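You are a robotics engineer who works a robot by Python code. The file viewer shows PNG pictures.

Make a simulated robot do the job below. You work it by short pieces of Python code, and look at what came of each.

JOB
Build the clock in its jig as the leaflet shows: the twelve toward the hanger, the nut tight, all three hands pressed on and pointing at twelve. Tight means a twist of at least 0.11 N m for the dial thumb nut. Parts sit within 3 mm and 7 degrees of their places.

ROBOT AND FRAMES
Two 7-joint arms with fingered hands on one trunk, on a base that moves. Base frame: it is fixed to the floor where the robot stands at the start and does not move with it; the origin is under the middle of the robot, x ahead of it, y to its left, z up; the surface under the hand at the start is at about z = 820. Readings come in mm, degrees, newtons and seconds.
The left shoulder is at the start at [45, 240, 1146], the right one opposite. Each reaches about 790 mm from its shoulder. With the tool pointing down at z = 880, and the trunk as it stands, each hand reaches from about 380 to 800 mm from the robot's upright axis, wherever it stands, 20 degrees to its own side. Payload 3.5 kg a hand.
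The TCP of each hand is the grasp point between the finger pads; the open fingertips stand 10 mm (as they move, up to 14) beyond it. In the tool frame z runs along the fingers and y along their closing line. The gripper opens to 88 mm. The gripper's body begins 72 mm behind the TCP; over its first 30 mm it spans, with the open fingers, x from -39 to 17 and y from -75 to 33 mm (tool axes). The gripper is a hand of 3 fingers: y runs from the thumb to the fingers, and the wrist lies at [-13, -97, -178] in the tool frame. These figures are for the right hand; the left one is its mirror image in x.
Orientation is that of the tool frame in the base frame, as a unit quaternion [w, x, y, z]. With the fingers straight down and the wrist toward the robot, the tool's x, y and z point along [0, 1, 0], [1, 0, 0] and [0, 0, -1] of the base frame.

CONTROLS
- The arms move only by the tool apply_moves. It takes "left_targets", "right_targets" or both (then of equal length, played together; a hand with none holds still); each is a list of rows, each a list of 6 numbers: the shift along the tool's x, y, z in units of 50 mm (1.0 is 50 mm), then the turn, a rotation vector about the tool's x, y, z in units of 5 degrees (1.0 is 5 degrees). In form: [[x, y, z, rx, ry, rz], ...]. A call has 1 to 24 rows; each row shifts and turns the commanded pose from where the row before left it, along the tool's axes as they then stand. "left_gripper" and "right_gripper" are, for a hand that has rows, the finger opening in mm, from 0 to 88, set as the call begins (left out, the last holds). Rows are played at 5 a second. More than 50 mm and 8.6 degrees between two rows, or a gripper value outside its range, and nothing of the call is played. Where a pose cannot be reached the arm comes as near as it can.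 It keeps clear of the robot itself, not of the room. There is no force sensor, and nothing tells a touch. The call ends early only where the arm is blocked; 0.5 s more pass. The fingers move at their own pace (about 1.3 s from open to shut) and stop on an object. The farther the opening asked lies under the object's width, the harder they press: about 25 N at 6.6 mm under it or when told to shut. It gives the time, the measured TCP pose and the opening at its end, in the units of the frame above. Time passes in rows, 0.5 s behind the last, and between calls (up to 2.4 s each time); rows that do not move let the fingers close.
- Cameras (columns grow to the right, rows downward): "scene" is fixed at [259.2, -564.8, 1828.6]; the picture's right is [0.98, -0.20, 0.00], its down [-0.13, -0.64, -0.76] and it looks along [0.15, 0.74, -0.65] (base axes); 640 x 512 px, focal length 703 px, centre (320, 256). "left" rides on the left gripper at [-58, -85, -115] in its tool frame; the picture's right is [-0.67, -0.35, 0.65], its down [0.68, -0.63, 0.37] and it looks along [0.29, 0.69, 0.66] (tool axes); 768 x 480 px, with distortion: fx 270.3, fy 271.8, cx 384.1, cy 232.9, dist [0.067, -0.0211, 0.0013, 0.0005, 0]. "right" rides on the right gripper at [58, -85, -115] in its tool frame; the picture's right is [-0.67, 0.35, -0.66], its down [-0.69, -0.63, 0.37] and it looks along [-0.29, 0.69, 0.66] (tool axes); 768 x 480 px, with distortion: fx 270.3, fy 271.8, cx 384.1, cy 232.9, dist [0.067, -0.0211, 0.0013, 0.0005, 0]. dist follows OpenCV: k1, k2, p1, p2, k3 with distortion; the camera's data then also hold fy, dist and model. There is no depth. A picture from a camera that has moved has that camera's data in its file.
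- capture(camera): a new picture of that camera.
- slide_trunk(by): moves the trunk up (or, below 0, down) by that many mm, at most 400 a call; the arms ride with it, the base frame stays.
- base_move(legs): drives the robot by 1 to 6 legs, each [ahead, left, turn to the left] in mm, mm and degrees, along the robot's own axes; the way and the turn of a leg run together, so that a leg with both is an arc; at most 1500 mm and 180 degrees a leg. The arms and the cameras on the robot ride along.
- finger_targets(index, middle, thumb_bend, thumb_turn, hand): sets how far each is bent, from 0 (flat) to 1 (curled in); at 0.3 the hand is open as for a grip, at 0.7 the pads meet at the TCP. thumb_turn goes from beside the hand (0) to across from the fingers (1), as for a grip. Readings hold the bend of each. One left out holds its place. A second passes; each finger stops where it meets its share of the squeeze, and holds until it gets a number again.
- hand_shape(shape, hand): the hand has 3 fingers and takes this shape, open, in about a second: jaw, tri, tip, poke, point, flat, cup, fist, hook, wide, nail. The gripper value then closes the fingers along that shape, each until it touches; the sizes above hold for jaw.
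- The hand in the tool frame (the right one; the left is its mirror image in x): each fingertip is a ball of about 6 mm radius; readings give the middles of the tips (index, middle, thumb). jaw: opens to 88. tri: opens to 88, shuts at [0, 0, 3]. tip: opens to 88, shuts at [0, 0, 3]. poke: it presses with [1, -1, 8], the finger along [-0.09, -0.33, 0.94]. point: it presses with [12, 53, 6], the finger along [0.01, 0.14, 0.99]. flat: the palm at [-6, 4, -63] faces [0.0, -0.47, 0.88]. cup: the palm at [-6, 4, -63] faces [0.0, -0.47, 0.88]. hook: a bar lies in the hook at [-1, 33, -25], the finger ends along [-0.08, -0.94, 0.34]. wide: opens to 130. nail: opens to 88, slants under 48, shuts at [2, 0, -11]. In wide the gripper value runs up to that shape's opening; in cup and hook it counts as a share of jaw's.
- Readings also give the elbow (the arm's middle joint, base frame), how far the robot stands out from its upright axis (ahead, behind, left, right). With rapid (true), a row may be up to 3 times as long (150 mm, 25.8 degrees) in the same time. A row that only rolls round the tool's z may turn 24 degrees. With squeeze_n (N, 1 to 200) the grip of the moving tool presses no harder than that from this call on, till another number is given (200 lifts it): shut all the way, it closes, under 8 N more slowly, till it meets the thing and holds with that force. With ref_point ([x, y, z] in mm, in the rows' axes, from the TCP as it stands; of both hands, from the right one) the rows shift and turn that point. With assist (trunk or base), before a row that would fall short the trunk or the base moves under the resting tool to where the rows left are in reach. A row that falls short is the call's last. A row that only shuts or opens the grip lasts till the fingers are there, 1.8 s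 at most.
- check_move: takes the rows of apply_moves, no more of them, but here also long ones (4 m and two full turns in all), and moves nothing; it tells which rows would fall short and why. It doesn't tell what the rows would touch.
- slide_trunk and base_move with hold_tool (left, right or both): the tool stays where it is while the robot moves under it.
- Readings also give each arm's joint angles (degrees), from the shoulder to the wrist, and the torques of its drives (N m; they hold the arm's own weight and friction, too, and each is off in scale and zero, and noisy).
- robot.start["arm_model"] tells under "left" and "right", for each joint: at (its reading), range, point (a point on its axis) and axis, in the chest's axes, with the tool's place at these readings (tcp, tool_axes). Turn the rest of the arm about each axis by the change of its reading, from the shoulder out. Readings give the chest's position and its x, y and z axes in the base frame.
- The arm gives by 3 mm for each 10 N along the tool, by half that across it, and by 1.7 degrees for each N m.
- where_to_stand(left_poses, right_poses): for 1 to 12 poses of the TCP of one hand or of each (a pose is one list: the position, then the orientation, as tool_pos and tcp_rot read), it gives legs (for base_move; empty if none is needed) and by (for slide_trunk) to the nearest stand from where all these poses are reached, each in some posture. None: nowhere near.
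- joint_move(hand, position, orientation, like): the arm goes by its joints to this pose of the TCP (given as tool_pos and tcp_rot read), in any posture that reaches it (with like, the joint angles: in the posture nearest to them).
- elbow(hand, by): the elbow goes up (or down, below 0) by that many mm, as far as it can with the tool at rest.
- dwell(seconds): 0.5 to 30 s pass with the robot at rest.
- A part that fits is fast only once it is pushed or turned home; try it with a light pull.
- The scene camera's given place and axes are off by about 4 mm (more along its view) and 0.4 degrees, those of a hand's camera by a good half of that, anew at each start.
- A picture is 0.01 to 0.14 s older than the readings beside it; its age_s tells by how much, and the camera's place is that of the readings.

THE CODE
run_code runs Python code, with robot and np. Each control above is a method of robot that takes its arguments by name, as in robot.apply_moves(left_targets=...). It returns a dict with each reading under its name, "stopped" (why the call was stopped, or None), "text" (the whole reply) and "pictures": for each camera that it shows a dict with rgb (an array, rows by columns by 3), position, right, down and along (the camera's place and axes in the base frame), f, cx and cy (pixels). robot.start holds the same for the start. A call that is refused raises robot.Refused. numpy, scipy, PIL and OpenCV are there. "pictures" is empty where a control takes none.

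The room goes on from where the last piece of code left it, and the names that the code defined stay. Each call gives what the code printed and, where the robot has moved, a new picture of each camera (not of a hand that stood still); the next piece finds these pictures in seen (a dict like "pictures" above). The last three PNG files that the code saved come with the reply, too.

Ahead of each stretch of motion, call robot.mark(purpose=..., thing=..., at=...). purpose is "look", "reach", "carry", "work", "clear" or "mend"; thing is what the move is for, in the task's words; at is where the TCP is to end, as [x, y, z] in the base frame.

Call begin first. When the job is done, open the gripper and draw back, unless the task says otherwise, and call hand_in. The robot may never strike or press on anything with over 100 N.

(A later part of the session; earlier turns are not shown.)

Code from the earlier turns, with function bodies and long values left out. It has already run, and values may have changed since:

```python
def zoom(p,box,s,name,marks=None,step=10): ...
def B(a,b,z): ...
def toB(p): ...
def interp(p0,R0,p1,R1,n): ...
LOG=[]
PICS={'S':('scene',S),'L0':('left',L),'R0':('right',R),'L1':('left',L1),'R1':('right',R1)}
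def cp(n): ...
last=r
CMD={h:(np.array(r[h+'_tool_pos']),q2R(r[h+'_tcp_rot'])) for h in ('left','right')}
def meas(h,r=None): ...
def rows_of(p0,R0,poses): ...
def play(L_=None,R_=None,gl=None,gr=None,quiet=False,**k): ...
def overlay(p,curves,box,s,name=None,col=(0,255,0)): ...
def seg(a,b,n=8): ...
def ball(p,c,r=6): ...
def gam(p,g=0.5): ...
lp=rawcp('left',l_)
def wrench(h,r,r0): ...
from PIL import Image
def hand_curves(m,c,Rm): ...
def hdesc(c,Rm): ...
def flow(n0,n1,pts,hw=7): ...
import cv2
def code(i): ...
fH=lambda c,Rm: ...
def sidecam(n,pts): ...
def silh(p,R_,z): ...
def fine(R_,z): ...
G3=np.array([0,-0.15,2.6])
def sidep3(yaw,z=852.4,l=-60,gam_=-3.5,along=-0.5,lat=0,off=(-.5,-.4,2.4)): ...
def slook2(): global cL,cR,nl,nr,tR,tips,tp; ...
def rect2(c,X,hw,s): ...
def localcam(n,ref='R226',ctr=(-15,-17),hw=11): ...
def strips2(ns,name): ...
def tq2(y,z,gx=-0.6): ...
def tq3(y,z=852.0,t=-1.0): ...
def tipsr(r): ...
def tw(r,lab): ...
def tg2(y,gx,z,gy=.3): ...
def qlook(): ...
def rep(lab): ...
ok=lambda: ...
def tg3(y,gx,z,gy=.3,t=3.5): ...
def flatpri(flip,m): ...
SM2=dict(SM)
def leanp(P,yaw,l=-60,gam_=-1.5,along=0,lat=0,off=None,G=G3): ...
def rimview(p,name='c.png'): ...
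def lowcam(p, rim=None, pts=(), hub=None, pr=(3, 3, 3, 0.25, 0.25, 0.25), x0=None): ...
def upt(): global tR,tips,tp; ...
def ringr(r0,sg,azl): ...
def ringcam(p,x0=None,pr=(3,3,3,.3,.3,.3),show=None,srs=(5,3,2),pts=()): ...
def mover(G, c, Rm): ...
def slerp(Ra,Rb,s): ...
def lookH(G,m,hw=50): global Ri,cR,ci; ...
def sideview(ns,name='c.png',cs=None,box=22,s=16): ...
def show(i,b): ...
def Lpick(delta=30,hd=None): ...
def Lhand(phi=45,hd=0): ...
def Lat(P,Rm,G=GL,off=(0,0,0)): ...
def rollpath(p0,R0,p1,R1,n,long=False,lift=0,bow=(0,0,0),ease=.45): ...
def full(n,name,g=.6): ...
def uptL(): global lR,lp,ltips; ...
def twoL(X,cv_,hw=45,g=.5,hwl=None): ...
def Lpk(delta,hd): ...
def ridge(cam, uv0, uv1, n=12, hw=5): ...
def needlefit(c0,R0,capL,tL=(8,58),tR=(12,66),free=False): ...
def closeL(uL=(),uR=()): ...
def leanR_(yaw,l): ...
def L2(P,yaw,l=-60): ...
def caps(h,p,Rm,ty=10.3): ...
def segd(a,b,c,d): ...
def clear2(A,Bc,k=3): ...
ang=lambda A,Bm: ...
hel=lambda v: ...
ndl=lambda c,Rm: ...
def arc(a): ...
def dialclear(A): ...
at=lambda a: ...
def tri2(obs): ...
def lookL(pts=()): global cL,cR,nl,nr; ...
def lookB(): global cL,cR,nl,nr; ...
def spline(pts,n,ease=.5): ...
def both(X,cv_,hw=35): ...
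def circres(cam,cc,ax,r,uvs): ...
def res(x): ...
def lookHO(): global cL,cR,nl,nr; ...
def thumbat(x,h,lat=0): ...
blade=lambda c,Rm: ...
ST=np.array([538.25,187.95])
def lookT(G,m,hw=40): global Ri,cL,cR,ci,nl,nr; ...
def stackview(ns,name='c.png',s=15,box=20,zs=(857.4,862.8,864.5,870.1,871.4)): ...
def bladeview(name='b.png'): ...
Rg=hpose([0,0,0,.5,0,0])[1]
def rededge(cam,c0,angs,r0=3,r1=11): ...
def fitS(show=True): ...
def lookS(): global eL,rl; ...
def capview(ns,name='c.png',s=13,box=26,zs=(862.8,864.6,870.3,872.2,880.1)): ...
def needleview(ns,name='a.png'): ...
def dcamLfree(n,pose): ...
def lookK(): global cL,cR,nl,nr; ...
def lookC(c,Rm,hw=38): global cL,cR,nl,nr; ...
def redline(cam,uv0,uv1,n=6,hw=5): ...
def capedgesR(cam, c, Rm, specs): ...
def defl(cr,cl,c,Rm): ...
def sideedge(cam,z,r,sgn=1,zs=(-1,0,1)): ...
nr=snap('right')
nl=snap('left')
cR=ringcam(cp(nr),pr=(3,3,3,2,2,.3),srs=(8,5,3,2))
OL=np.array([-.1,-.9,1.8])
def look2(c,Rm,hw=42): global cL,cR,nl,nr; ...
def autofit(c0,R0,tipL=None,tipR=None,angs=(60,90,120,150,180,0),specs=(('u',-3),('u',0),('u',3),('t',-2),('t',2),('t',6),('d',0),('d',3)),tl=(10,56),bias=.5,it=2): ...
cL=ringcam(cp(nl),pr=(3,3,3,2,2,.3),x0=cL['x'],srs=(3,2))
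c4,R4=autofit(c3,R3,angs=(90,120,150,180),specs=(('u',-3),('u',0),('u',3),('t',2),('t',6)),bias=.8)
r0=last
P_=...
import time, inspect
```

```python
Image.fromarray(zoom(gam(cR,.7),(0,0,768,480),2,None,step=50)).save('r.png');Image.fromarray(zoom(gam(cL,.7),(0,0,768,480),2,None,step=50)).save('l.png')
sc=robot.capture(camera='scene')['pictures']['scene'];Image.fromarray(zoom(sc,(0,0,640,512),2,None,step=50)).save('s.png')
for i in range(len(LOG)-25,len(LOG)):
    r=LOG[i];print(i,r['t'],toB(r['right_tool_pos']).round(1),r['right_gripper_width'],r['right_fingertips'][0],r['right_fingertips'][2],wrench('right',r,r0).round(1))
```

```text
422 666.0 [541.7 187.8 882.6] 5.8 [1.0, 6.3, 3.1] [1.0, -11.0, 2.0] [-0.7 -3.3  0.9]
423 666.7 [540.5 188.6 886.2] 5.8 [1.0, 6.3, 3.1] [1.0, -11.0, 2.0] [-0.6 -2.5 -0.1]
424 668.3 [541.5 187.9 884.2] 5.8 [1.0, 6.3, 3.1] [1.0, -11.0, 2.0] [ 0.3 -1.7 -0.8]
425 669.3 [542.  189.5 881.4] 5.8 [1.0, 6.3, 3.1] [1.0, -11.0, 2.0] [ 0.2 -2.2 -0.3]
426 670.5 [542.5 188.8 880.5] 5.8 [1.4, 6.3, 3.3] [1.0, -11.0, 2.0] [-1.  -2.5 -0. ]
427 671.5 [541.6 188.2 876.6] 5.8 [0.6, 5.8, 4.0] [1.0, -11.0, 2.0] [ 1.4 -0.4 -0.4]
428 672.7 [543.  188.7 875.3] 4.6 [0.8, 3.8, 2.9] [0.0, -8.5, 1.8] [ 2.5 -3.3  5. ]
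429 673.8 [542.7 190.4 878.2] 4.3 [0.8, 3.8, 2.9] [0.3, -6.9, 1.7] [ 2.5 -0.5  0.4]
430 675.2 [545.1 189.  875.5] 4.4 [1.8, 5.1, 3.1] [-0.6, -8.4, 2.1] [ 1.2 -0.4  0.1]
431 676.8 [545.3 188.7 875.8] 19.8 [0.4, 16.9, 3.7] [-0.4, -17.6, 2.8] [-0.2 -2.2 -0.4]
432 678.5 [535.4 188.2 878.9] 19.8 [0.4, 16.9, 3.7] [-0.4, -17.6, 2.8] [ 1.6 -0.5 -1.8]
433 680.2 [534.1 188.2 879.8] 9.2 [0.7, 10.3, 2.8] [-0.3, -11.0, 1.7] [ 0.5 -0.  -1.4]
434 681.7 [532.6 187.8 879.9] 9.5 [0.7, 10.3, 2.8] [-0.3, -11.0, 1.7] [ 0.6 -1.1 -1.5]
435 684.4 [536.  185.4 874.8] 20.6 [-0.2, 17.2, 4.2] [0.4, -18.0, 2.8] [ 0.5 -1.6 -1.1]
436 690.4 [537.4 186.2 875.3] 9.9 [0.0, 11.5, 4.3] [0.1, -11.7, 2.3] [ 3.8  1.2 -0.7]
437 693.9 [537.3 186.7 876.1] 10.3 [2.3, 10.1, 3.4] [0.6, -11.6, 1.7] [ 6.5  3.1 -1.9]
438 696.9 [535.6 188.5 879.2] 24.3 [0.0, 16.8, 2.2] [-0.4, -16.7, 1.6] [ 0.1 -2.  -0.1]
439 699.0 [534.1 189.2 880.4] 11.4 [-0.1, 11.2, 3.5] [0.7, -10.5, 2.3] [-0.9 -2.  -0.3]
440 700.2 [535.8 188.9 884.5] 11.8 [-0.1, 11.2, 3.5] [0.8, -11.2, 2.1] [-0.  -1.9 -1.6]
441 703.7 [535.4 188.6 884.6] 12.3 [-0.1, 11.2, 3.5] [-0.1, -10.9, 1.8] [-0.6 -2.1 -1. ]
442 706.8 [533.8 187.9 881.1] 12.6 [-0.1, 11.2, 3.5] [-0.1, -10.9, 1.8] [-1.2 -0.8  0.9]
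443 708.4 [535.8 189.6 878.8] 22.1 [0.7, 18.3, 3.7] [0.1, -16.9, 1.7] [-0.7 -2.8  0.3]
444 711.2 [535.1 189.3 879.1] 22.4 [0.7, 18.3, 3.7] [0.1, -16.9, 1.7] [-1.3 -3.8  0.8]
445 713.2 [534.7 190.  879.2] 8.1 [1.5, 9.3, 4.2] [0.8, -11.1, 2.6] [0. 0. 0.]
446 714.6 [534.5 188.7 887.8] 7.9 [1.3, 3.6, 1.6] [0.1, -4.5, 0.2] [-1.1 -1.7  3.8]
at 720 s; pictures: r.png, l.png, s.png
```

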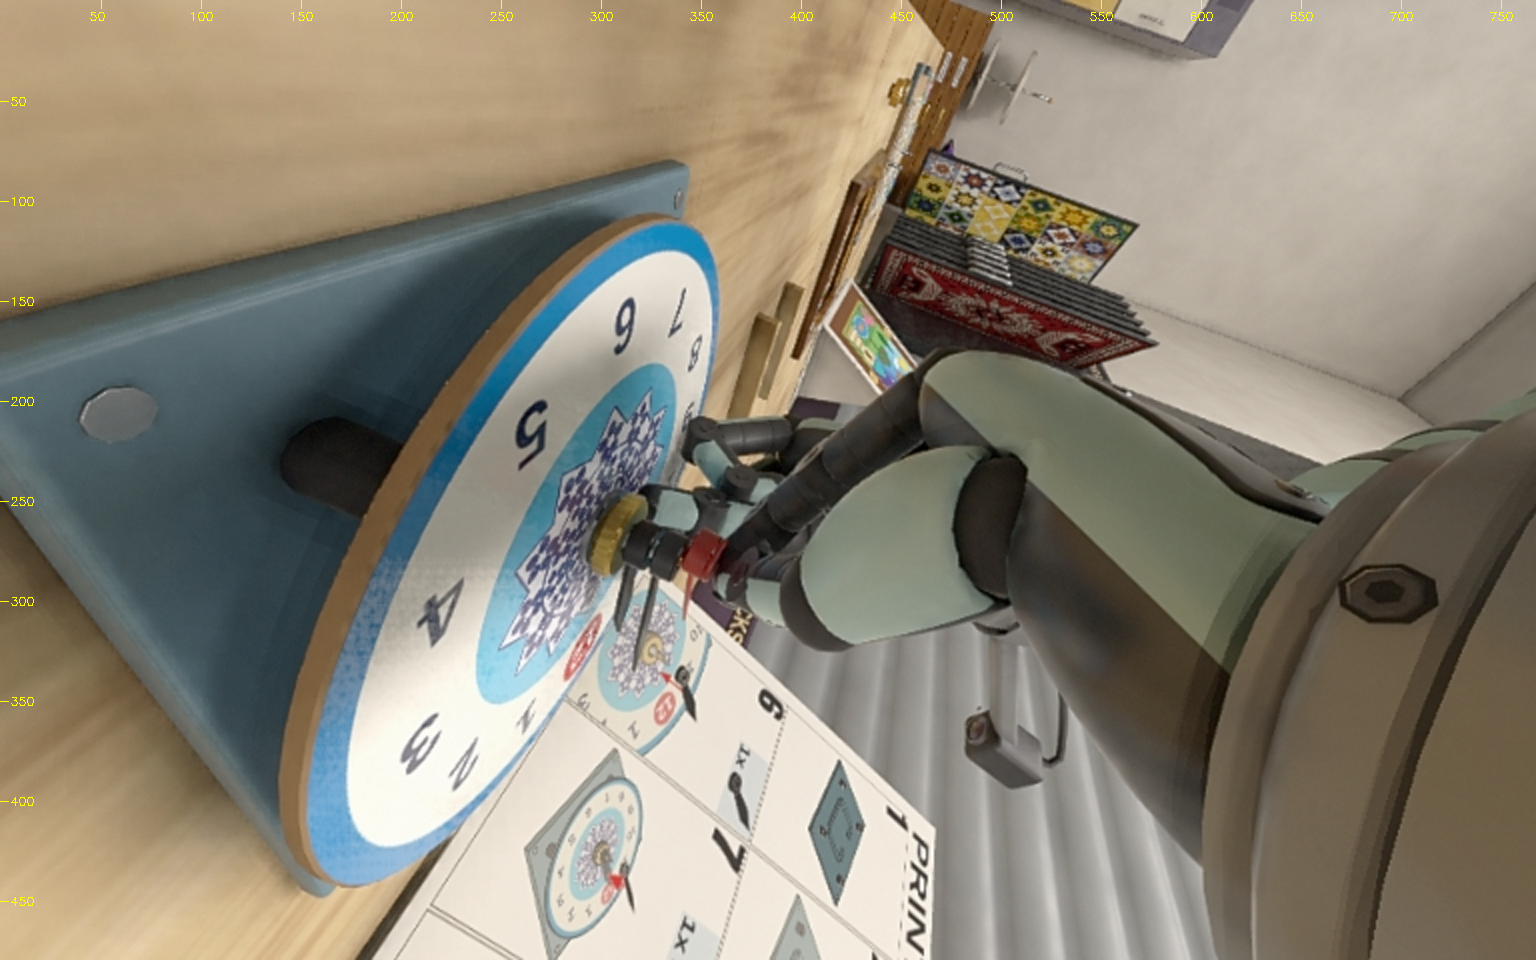

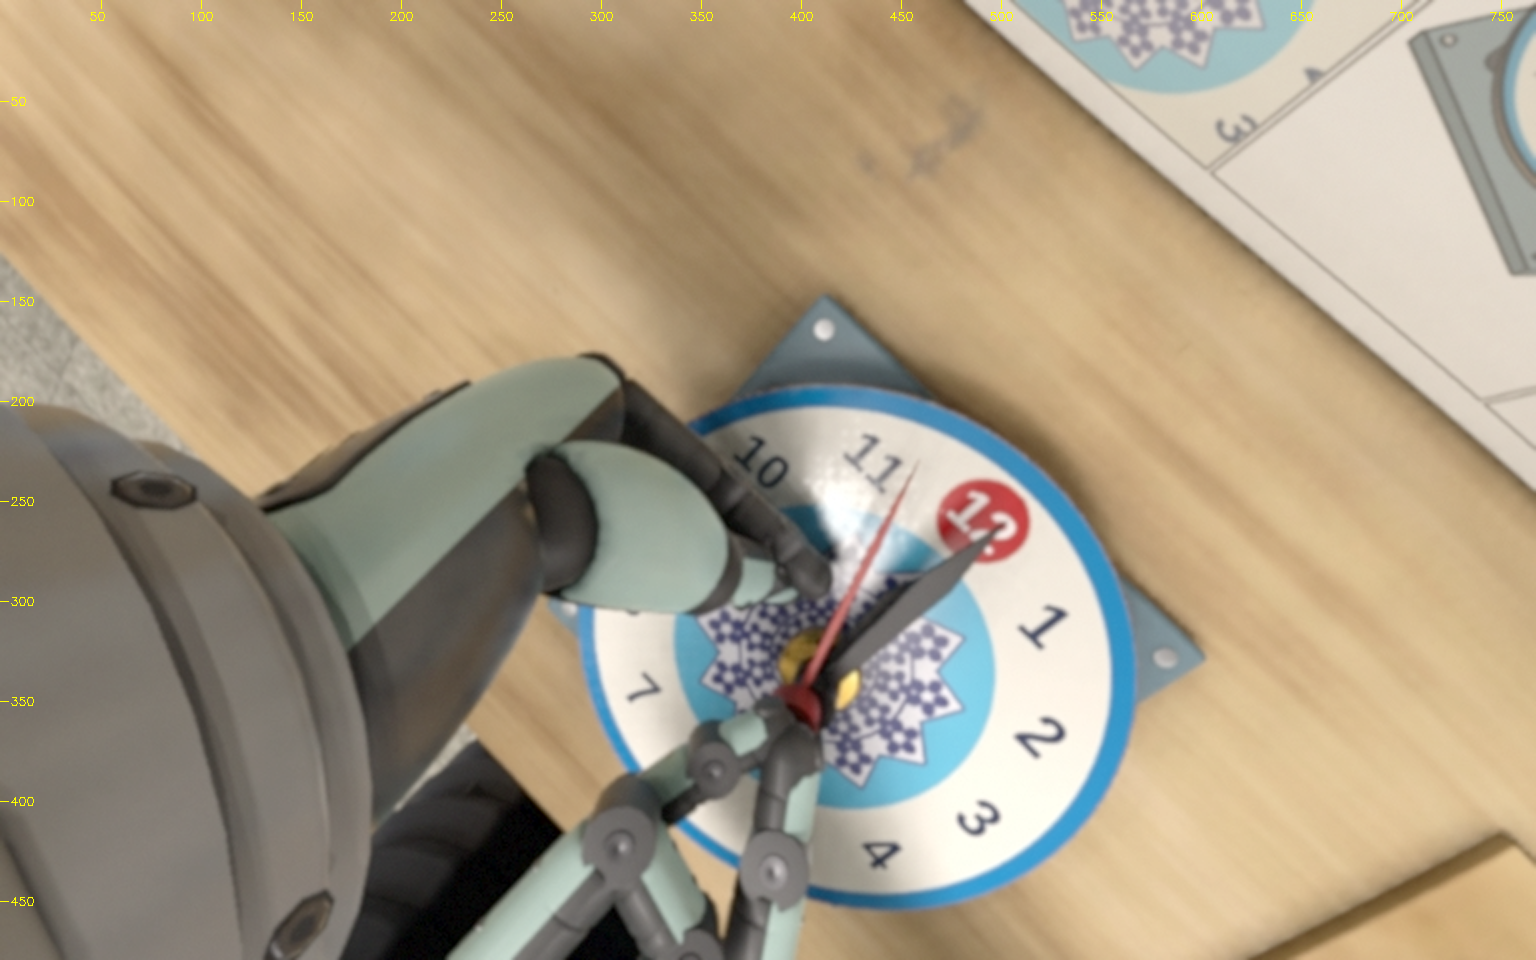

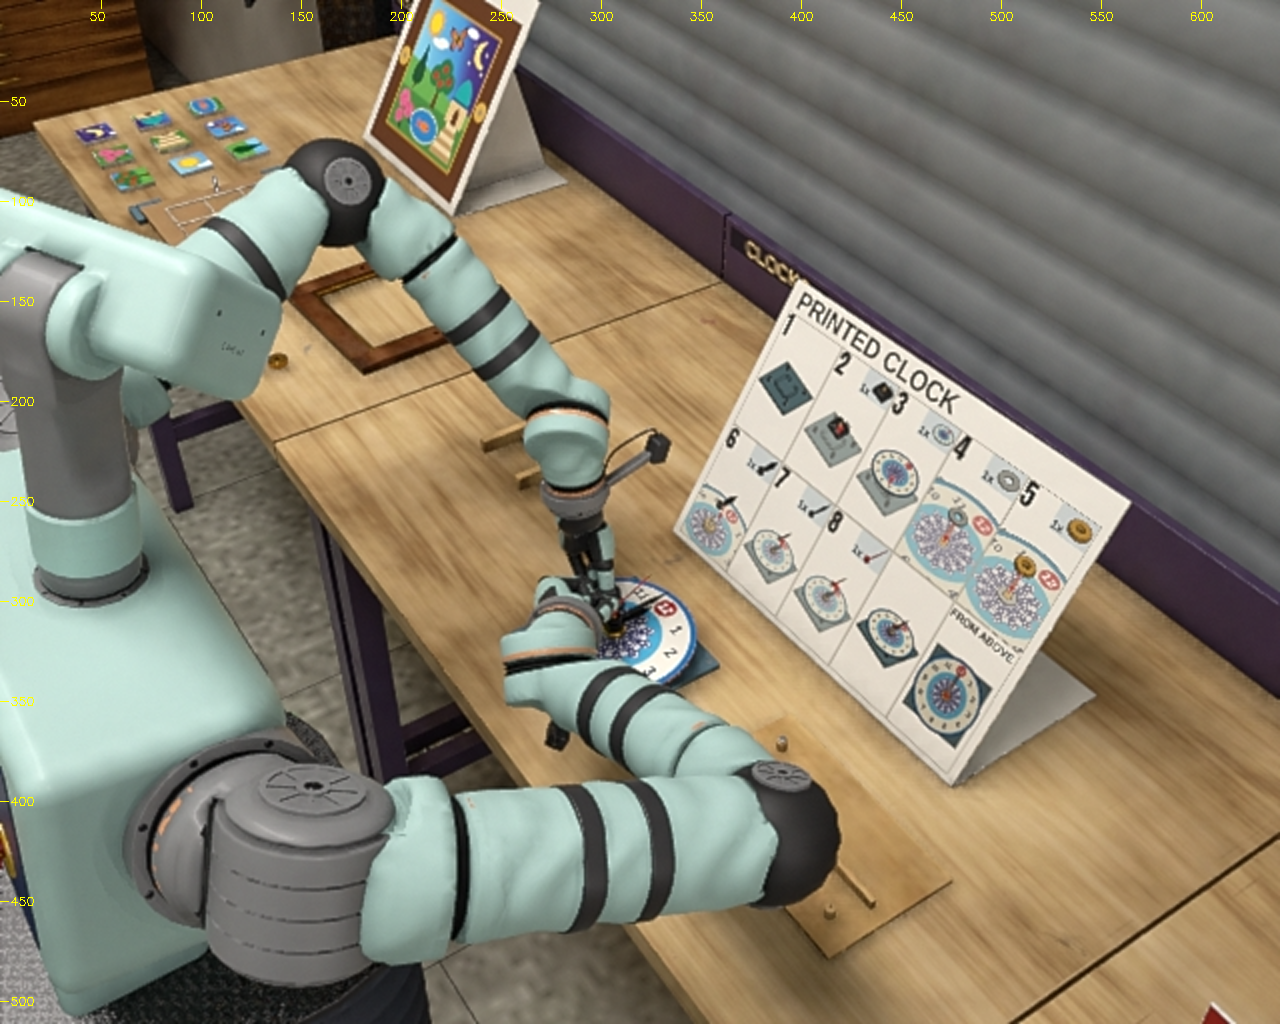

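```python
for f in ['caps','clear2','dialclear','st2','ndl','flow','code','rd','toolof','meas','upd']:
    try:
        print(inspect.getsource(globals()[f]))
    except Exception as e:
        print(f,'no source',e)
print(toB(c4),hdesc(c4,R4),OL)
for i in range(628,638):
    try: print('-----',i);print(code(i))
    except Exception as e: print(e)
```

```text
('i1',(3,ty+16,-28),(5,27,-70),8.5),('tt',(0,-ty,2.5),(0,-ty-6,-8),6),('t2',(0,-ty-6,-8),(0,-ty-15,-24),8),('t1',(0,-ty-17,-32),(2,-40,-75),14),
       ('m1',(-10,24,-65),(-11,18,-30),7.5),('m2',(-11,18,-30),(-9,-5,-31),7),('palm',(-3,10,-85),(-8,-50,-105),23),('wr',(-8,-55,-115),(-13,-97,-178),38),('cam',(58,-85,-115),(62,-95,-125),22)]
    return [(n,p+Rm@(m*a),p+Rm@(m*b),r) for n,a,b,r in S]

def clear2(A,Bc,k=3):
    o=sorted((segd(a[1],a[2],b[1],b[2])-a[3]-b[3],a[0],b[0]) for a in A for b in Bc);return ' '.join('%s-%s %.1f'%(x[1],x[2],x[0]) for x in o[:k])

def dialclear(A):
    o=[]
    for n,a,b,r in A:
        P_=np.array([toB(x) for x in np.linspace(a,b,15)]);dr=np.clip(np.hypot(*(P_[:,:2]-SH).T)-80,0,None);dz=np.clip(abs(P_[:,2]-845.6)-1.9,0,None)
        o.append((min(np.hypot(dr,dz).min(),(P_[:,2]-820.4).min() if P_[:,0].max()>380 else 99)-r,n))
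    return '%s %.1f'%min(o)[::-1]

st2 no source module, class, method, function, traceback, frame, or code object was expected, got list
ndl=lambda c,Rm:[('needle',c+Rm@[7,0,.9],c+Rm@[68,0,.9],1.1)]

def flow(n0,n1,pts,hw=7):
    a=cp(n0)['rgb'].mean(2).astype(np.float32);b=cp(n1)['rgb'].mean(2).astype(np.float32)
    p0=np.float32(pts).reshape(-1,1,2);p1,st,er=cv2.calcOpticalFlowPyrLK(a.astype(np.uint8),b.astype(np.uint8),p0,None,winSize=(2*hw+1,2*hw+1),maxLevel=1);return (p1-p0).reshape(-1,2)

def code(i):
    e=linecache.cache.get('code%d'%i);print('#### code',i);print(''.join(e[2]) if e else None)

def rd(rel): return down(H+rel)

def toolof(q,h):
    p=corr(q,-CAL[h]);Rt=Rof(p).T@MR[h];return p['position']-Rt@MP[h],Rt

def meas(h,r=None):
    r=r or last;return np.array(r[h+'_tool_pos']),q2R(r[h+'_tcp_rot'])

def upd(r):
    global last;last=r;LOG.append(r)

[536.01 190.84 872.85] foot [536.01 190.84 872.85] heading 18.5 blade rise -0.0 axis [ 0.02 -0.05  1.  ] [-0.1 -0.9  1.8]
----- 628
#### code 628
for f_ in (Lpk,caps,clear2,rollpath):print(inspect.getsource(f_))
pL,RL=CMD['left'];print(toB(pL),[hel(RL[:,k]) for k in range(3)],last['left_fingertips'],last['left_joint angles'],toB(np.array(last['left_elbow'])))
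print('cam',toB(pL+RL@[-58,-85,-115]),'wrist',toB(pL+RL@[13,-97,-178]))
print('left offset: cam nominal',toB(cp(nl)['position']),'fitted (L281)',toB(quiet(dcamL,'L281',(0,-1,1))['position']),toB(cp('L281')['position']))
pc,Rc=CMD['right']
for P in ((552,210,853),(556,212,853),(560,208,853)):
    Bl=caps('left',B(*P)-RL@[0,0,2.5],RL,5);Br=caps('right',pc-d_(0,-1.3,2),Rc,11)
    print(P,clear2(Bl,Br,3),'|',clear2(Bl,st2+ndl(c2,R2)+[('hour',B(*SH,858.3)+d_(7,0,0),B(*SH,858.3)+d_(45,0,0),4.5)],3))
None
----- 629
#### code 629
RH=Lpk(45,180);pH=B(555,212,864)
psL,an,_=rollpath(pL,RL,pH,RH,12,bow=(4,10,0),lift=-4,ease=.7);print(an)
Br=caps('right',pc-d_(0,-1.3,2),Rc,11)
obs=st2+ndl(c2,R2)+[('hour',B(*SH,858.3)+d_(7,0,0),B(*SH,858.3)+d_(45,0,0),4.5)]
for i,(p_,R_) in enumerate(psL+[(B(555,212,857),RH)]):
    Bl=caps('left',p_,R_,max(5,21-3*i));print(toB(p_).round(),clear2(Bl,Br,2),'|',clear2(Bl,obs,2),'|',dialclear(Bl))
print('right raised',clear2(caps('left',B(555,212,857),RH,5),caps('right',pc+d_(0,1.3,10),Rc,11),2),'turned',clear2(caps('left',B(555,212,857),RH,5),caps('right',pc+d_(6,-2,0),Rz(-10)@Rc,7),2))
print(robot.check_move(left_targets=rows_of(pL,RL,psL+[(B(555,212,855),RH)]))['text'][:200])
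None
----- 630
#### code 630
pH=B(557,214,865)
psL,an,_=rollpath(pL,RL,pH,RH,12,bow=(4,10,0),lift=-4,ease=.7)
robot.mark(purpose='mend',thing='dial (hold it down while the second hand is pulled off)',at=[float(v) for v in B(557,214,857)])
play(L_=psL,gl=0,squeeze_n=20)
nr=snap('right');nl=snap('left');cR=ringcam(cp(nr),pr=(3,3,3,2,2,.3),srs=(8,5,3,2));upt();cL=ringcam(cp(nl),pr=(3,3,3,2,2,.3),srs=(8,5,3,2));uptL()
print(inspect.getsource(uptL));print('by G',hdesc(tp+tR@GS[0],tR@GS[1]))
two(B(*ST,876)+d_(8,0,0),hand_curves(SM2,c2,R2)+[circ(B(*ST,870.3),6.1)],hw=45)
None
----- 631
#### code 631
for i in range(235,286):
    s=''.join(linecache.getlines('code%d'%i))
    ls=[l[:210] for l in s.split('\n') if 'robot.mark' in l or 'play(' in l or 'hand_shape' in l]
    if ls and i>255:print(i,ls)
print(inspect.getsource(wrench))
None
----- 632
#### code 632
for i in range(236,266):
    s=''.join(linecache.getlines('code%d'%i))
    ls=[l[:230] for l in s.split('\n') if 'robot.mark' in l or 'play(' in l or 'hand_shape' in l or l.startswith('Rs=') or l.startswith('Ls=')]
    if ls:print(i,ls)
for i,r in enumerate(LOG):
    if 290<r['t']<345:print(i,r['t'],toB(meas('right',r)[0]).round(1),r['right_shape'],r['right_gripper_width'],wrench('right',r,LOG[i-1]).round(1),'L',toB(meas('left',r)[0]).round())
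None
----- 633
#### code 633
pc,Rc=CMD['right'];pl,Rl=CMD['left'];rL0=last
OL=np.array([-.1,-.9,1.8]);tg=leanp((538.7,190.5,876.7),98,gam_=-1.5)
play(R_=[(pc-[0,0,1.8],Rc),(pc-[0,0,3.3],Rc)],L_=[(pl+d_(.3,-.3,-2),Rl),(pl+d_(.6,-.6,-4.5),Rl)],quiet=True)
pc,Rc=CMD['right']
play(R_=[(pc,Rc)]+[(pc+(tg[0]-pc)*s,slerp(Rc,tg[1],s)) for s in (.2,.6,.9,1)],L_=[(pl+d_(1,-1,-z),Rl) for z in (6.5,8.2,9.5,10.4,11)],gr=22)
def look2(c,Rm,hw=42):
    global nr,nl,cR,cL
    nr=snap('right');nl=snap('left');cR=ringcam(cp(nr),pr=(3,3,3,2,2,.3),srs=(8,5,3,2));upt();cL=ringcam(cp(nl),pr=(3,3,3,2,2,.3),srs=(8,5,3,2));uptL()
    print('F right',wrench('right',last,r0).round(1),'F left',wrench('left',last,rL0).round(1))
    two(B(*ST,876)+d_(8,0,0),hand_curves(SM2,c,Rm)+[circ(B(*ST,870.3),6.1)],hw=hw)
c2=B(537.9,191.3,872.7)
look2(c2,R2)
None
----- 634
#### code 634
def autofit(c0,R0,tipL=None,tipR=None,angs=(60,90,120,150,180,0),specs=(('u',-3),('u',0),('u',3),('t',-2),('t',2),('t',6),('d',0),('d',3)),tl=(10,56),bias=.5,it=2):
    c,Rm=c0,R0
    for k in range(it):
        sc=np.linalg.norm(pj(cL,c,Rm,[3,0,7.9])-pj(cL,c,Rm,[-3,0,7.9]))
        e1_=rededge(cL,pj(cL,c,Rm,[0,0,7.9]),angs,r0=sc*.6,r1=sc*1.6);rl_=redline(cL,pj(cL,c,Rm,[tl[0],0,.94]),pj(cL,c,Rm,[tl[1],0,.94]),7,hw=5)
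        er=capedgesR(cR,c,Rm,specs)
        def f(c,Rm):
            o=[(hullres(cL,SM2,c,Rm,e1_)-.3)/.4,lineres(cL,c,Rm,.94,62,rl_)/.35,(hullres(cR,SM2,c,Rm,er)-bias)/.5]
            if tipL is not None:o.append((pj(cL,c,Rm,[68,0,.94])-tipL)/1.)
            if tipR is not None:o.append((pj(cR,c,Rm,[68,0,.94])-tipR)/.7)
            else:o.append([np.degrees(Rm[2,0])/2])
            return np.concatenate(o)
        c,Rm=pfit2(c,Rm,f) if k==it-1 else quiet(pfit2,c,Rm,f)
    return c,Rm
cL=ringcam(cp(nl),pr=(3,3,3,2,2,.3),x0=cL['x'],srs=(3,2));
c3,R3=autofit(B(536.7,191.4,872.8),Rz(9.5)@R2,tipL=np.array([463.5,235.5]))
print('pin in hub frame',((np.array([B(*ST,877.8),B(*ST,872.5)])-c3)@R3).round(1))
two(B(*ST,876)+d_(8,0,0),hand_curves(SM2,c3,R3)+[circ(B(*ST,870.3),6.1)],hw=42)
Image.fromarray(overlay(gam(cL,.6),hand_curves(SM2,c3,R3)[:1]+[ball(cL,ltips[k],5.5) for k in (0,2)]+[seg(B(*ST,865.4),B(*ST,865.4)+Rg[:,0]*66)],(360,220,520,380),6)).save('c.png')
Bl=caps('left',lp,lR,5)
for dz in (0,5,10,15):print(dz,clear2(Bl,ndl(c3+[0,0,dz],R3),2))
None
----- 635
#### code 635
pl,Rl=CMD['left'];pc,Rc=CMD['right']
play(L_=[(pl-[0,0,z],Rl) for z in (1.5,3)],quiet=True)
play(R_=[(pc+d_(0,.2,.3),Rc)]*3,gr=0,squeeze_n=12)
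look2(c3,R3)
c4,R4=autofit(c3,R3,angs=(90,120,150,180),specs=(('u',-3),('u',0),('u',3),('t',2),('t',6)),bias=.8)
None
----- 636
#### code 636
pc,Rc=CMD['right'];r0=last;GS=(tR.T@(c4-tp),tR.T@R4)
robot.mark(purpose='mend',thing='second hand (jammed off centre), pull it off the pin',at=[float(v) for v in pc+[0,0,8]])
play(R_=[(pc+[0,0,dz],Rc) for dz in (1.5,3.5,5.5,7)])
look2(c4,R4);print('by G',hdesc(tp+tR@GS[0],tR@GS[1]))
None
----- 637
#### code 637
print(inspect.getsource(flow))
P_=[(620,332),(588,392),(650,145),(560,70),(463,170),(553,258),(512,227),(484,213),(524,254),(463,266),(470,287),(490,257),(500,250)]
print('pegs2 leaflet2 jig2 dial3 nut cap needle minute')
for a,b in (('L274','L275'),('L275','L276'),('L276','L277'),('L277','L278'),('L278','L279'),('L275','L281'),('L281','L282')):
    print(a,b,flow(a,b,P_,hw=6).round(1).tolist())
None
at 720 s; pictures: none, as the robot has not moved
```

```python
ks=list(PICS.keys());print(ks[:60])
ims=[]
for n in [k for k in ks if k[0] in 'LR'][:24]:
    im=PICS[n][1]['rgb'];im=cv2.resize(im,(384,240));cv2.putText(im,n,(5,20),0,.7,(255,255,0),2);ims.append(im)
Image.fromarray(np.vstack([np.hstack(ims[i:i+4]) for i in range(0,24,4)])).save('a.png')
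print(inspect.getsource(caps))
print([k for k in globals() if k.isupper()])
```

```text
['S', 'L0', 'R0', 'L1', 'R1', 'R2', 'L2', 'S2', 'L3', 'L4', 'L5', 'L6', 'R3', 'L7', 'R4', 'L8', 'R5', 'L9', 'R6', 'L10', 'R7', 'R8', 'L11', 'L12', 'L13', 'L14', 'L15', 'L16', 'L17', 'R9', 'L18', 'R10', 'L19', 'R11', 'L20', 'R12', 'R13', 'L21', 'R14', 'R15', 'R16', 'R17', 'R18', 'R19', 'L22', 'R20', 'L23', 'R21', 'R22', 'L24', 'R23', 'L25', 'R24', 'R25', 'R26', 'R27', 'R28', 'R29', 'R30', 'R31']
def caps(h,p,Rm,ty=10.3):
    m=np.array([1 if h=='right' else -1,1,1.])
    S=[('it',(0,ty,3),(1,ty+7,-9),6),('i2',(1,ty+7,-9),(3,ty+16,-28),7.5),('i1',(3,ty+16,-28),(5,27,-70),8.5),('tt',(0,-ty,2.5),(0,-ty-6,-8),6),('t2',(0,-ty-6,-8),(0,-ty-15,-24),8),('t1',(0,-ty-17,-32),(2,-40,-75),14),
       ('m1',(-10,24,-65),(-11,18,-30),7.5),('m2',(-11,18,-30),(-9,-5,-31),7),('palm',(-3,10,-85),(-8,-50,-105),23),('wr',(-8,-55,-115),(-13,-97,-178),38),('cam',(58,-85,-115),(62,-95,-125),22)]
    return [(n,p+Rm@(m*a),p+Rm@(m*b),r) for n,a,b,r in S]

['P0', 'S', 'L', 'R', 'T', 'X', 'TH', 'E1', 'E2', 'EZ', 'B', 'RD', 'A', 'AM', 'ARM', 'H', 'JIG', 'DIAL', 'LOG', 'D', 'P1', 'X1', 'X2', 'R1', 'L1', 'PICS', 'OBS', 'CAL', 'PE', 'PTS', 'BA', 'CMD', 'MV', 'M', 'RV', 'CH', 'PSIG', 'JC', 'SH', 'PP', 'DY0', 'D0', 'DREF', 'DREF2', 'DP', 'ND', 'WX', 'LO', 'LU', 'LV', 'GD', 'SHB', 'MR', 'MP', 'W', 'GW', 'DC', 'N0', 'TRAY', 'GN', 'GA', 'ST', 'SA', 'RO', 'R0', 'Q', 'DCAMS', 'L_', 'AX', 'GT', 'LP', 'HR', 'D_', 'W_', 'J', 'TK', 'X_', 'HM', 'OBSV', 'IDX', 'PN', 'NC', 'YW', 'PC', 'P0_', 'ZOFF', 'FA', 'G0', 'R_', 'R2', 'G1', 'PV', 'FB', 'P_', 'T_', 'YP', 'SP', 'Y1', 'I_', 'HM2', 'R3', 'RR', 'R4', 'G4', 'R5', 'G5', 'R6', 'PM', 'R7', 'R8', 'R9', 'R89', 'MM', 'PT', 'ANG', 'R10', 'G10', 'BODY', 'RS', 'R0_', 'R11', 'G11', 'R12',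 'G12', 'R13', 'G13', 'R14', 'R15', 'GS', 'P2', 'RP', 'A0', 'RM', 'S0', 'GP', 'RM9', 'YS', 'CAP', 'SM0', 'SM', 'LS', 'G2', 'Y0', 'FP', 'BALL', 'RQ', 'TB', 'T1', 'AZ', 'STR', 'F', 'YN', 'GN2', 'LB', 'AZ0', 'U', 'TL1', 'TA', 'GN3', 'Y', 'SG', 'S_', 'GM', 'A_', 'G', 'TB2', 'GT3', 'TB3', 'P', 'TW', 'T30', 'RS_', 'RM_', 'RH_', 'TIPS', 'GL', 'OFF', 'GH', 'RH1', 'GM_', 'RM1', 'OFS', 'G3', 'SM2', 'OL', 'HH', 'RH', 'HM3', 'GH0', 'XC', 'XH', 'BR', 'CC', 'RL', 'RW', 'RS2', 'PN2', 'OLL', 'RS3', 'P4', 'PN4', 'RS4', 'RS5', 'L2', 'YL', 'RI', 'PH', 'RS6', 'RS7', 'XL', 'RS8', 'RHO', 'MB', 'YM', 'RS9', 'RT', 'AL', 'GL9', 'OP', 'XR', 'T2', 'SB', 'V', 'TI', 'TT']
at 720 s; pictures: a.png
```

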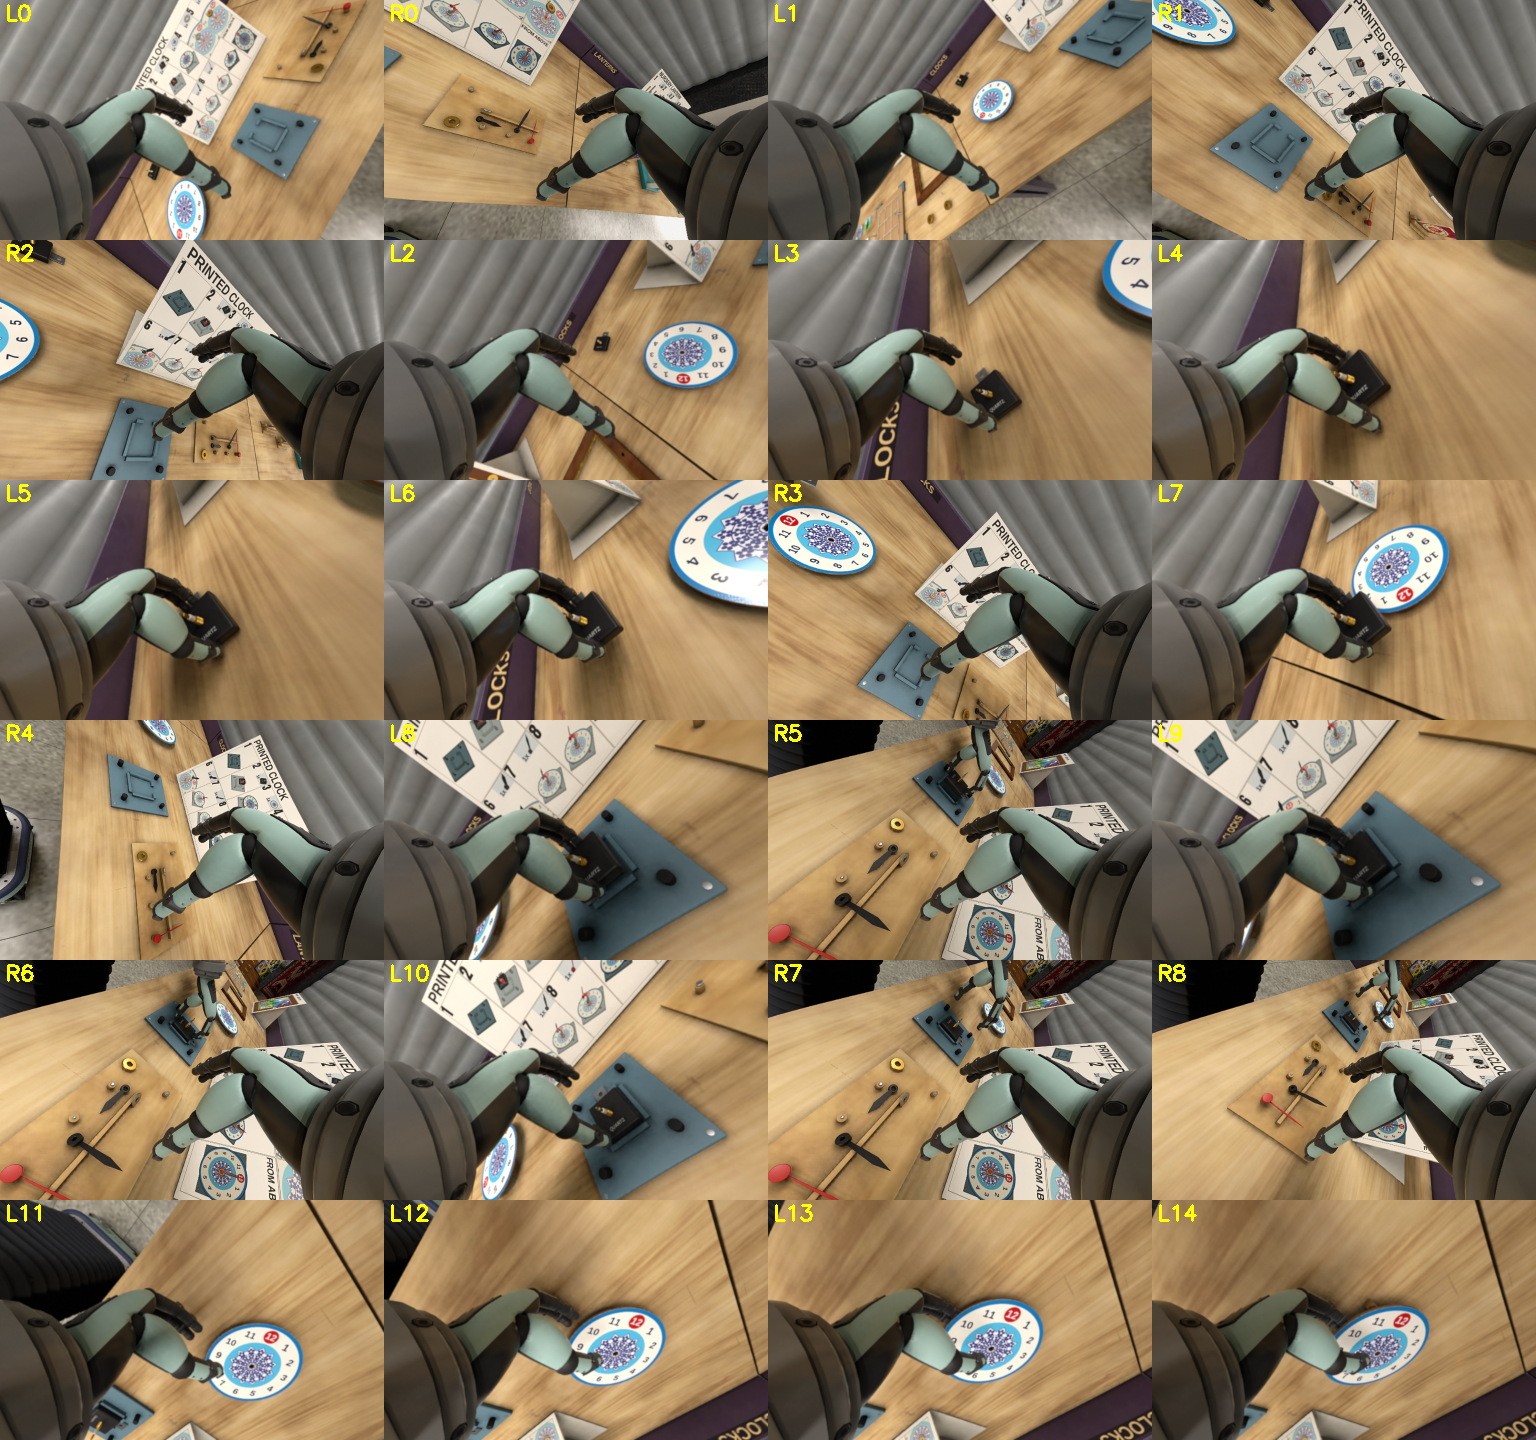

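```python
cL=ringcam(cp(nl),pr=(3,3,3,2,2,.3),x0=cL['x'],srs=(3,2));uptL()
Bl=caps('left',lp,lR,5)
for yaw in (98,90,85,78):
    for P in ((537,190.9,877),(533,196,878),(531,198,884)):
        p_,R_=leanp(P,yaw,off=(0,0,0))
        print(yaw,P,'open',clear2(Bl,caps('right',p_,R_,15.5),2),'| shut',clear2(Bl,caps('right',p_,R_,10.3),2),'|',dialclear(caps('right',p_,R_,15.5)))
pc,Rc=CMD['right']
for yaw in (85,67):
    tg=leanp((537,190.9,877),yaw);print(robot.check_move(right_targets=rows_of(pc,Rc,interp(pc,Rc,*tg,5)))['text'][:300])
print(toB(pc+Rc@G3),toB(meas('right')[0]+meas('right')[1]@G3))
Image.fromarray(overlay(gam(cL,.6),hand_curves(SM2,c4,R4)[:1]+[ball(cL,ltips[k],5.5) for k in (0,2)]+[seg(B(*ST,865.4),B(*ST,865.4)+Rg[:,0]*66)],(340,220,520,420),5)).save('c.png')
```

```text
ringcam [ 0.83 -0.89 -0.93  0.82  0.21  0.02] n 257 mad 1.03 sd [0.52 0.53 0.38]
L idx [559.17 207.83 858.51] thumb [550.13 212.23 852.6 ] GL [555.82 210.33 851.78] cmd-true [ 2.18  0.72 -2.52] [[-3.4, -6.6, -0.5], [8.4, -3.0, -43.5], [5.7, 0.6, 0.7]] 0.0
98 (537, 190.9, 877) open t2-it 7.4 t1-it 8.0 | shut t2-it 8.6 t1-it 10.2 | tt 23.1
98 (533, 196, 878) open t1-it 8.9 t2-it 10.6 | shut t1-it 10.1 t2-it 10.6 | tt 24.1
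98 (531, 198, 884) open t1-it 8.1 m2-it 11.8 | shut t1-it 8.8 t2-it 12.4 | tt 30.1
90 (537, 190.9, 877) open t2-it 5.3 t1-it 6.4 | shut t2-it 7.3 t1-it 9.2 | tt 23.1
90 (533, 196, 878) open t1-it 7.1 t2-it 8.4 | shut t1-it 8.9 t2-it 9.2 | tt 24.1
90 (531, 198, 884) open t1-it 6.0 m2-it 10.2 | shut t1-it 7.5 t2-it 11.0 | tt 30.1
85 (537, 190.9, 877) open t2-it 4.0 t1-it 5.5 | shut t2-it 6.6 t1-it 8.6 | tt 23.1
85 (533, 196, 878) open t1-it 6.0 t2-it 7.0 | shut t1-it 8.3 t2-it 8.3 | tt 24.1
85 (531, 198, 884) open t1-it 4.7 t2-it 9.0 | shut t1-it 6.7 t2-it 10.1 | tt 30.1
78 (537, 190.9, 877) open t2-it 2.4 t1-it 4.2 | shut t2-it 5.7 t1-i2 6.9 | tt 23.1
78 (533, 196, 878) open t1-it 4.6 t2-it 5.2 | shut t2-it 7.2 t1-it 7.4 | tt 24.1
78 (531, 198, 884) open t1-it 3.1 t2-it 7.1 | shut t1-it 5.7 t2-it 9.0 | tt 30.1
every row is in reach
right fingertips at the last pose, as now bent (base frame): [[424.0, 382.0, 877.0], [386.0, 363.0, 910.0], [425.0, 375.0, 880.0]]
every row is in reach
right fingertips at the last pose, as now bent (base frame): [[425.0, 382.0, 877.0], [384.0, 376.0, 910.0], [425.0, 375.0, 880.0]]
[538.6 189.8 885.8] [536.78 188.93 886.5 ]
at 722 s; pictures: scene, right, c.png
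```

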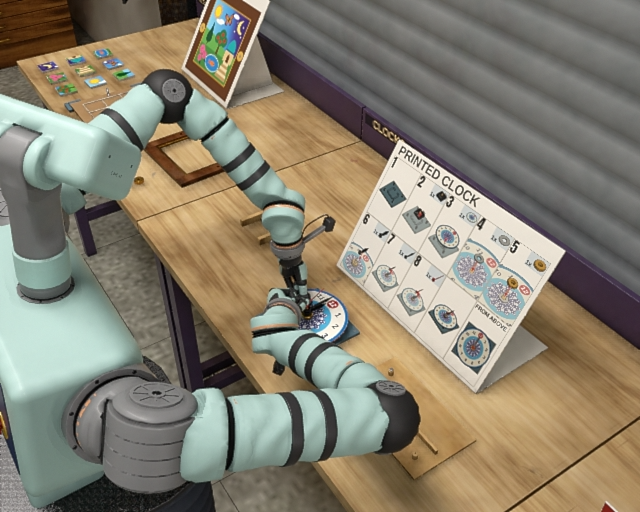

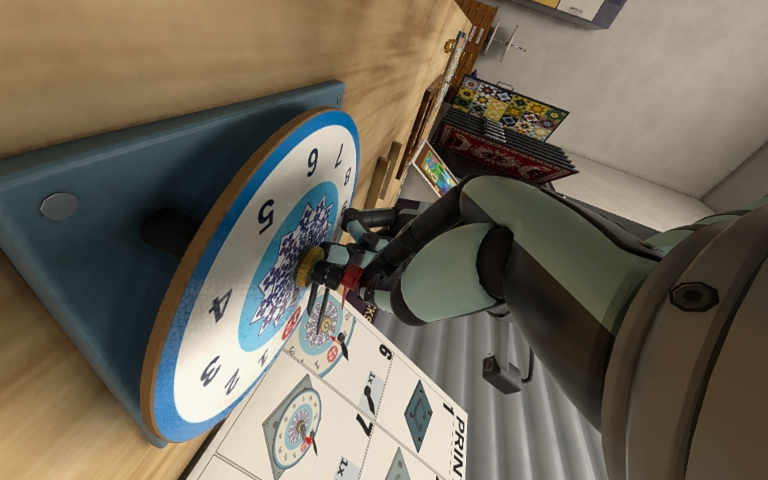

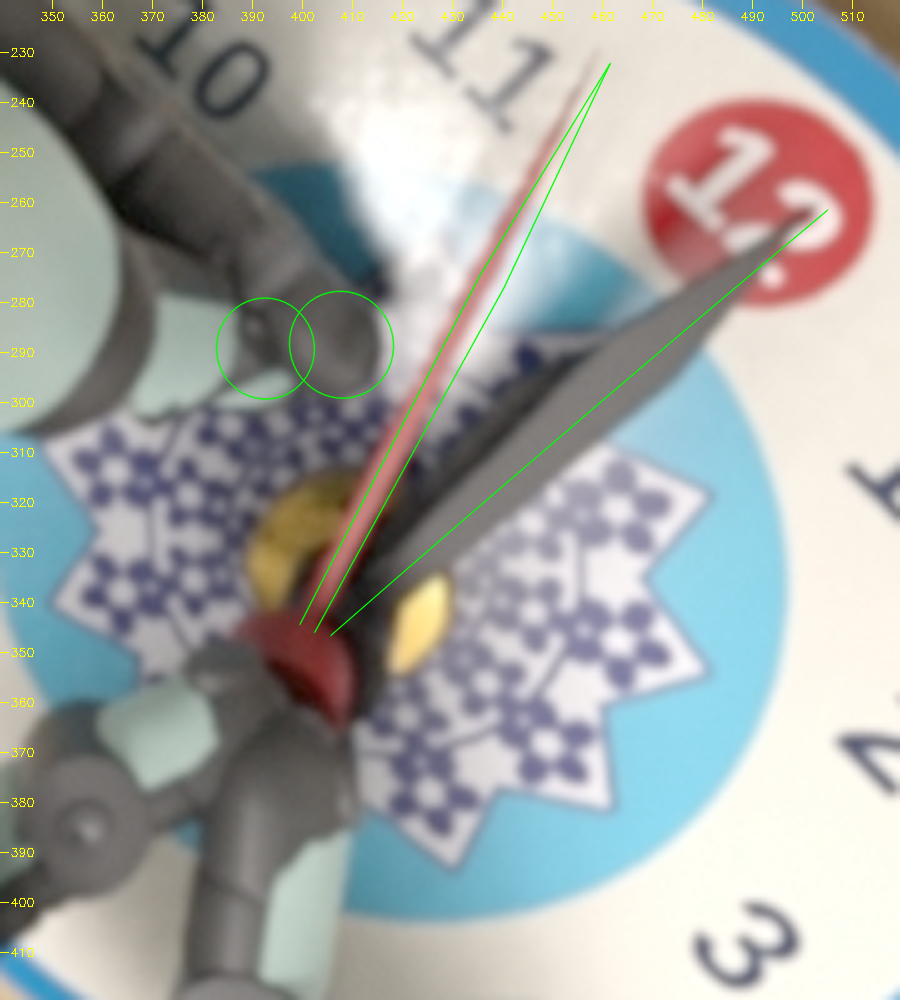

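```python
pc,Rc=CMD['right'];OL=np.array([.3,-.9,1.8]);tg=leanp((537.0,190.8,877.0),86,gam_=-1.5)
robot.mark(purpose='mend',thing='second hand (jammed off centre), pinch its cap',at=[float(v) for v in tg[0]])
up=pc+[0,0,2.0]
ps=[(up,Rc),(up,slerp(Rc,tg[1],.25))]+[(up+(tg[0]-up)*s,slerp(Rc,tg[1],t)) for s,t in ((.15,.55),(.5,.85),(.85,1),(1,1))]
play(R_=ps,gr=21)
look2(c4,R4)
```

```text
t 724.0 chest [24.2, 125.7, 1149.1]
right [424.5 378.8 879.5] B [536.16 190.33 879.5 ] err [ 0.96  0.56 -0.6 ] rot err [0.2  0.01 0.05] w 20.0 
   q [72.6, 27.8, -86.7, 110.4, 13.4, -71.9, 39.5] el [440.9, -13.1, 1038.6] tips [[0.4, 15.7, 2.9], [-8.4, -2.9, -39.2], [-0.3, -16.8, 2.2]]
ringcam [-1.19  1.31 -2.3   0.6   0.26  0.04] n 219 mad 0.34 sd [0.36 0.69 0.1 ]
R336 L289 idx [538.41 207.35 876.78] thumb [535.9  174.94 876.44] G3 [537.25 191.54 876.64] cmd-true [ 0.05 -1.64  2.16] [[0.4, 15.7, 2.9], [-8.4, -2.9, -39.2], [-0.3, -16.8, 2.2]] 20.0
ringcam [ 0.73 -1.38 -0.69  1.    0.25  0.02] n 230 mad 0.89 sd [0.55 0.54 0.38]
L idx [559.23 207.76 858.58] thumb [550.19 212.18 852.68] GL [555.88 210.29 851.86] cmd-true [ 2.12  0.77 -2.59] [[-3.4, -6.6, -0.5], [8.4, -3.0, -43.5], [5.7, 0.6, 0.7]] 0.0
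F right [-0.  -2.6 -0.7] F left [-1.   0.2 10.2]
at 724 s; pictures: scene, right, a.png, b.png
```

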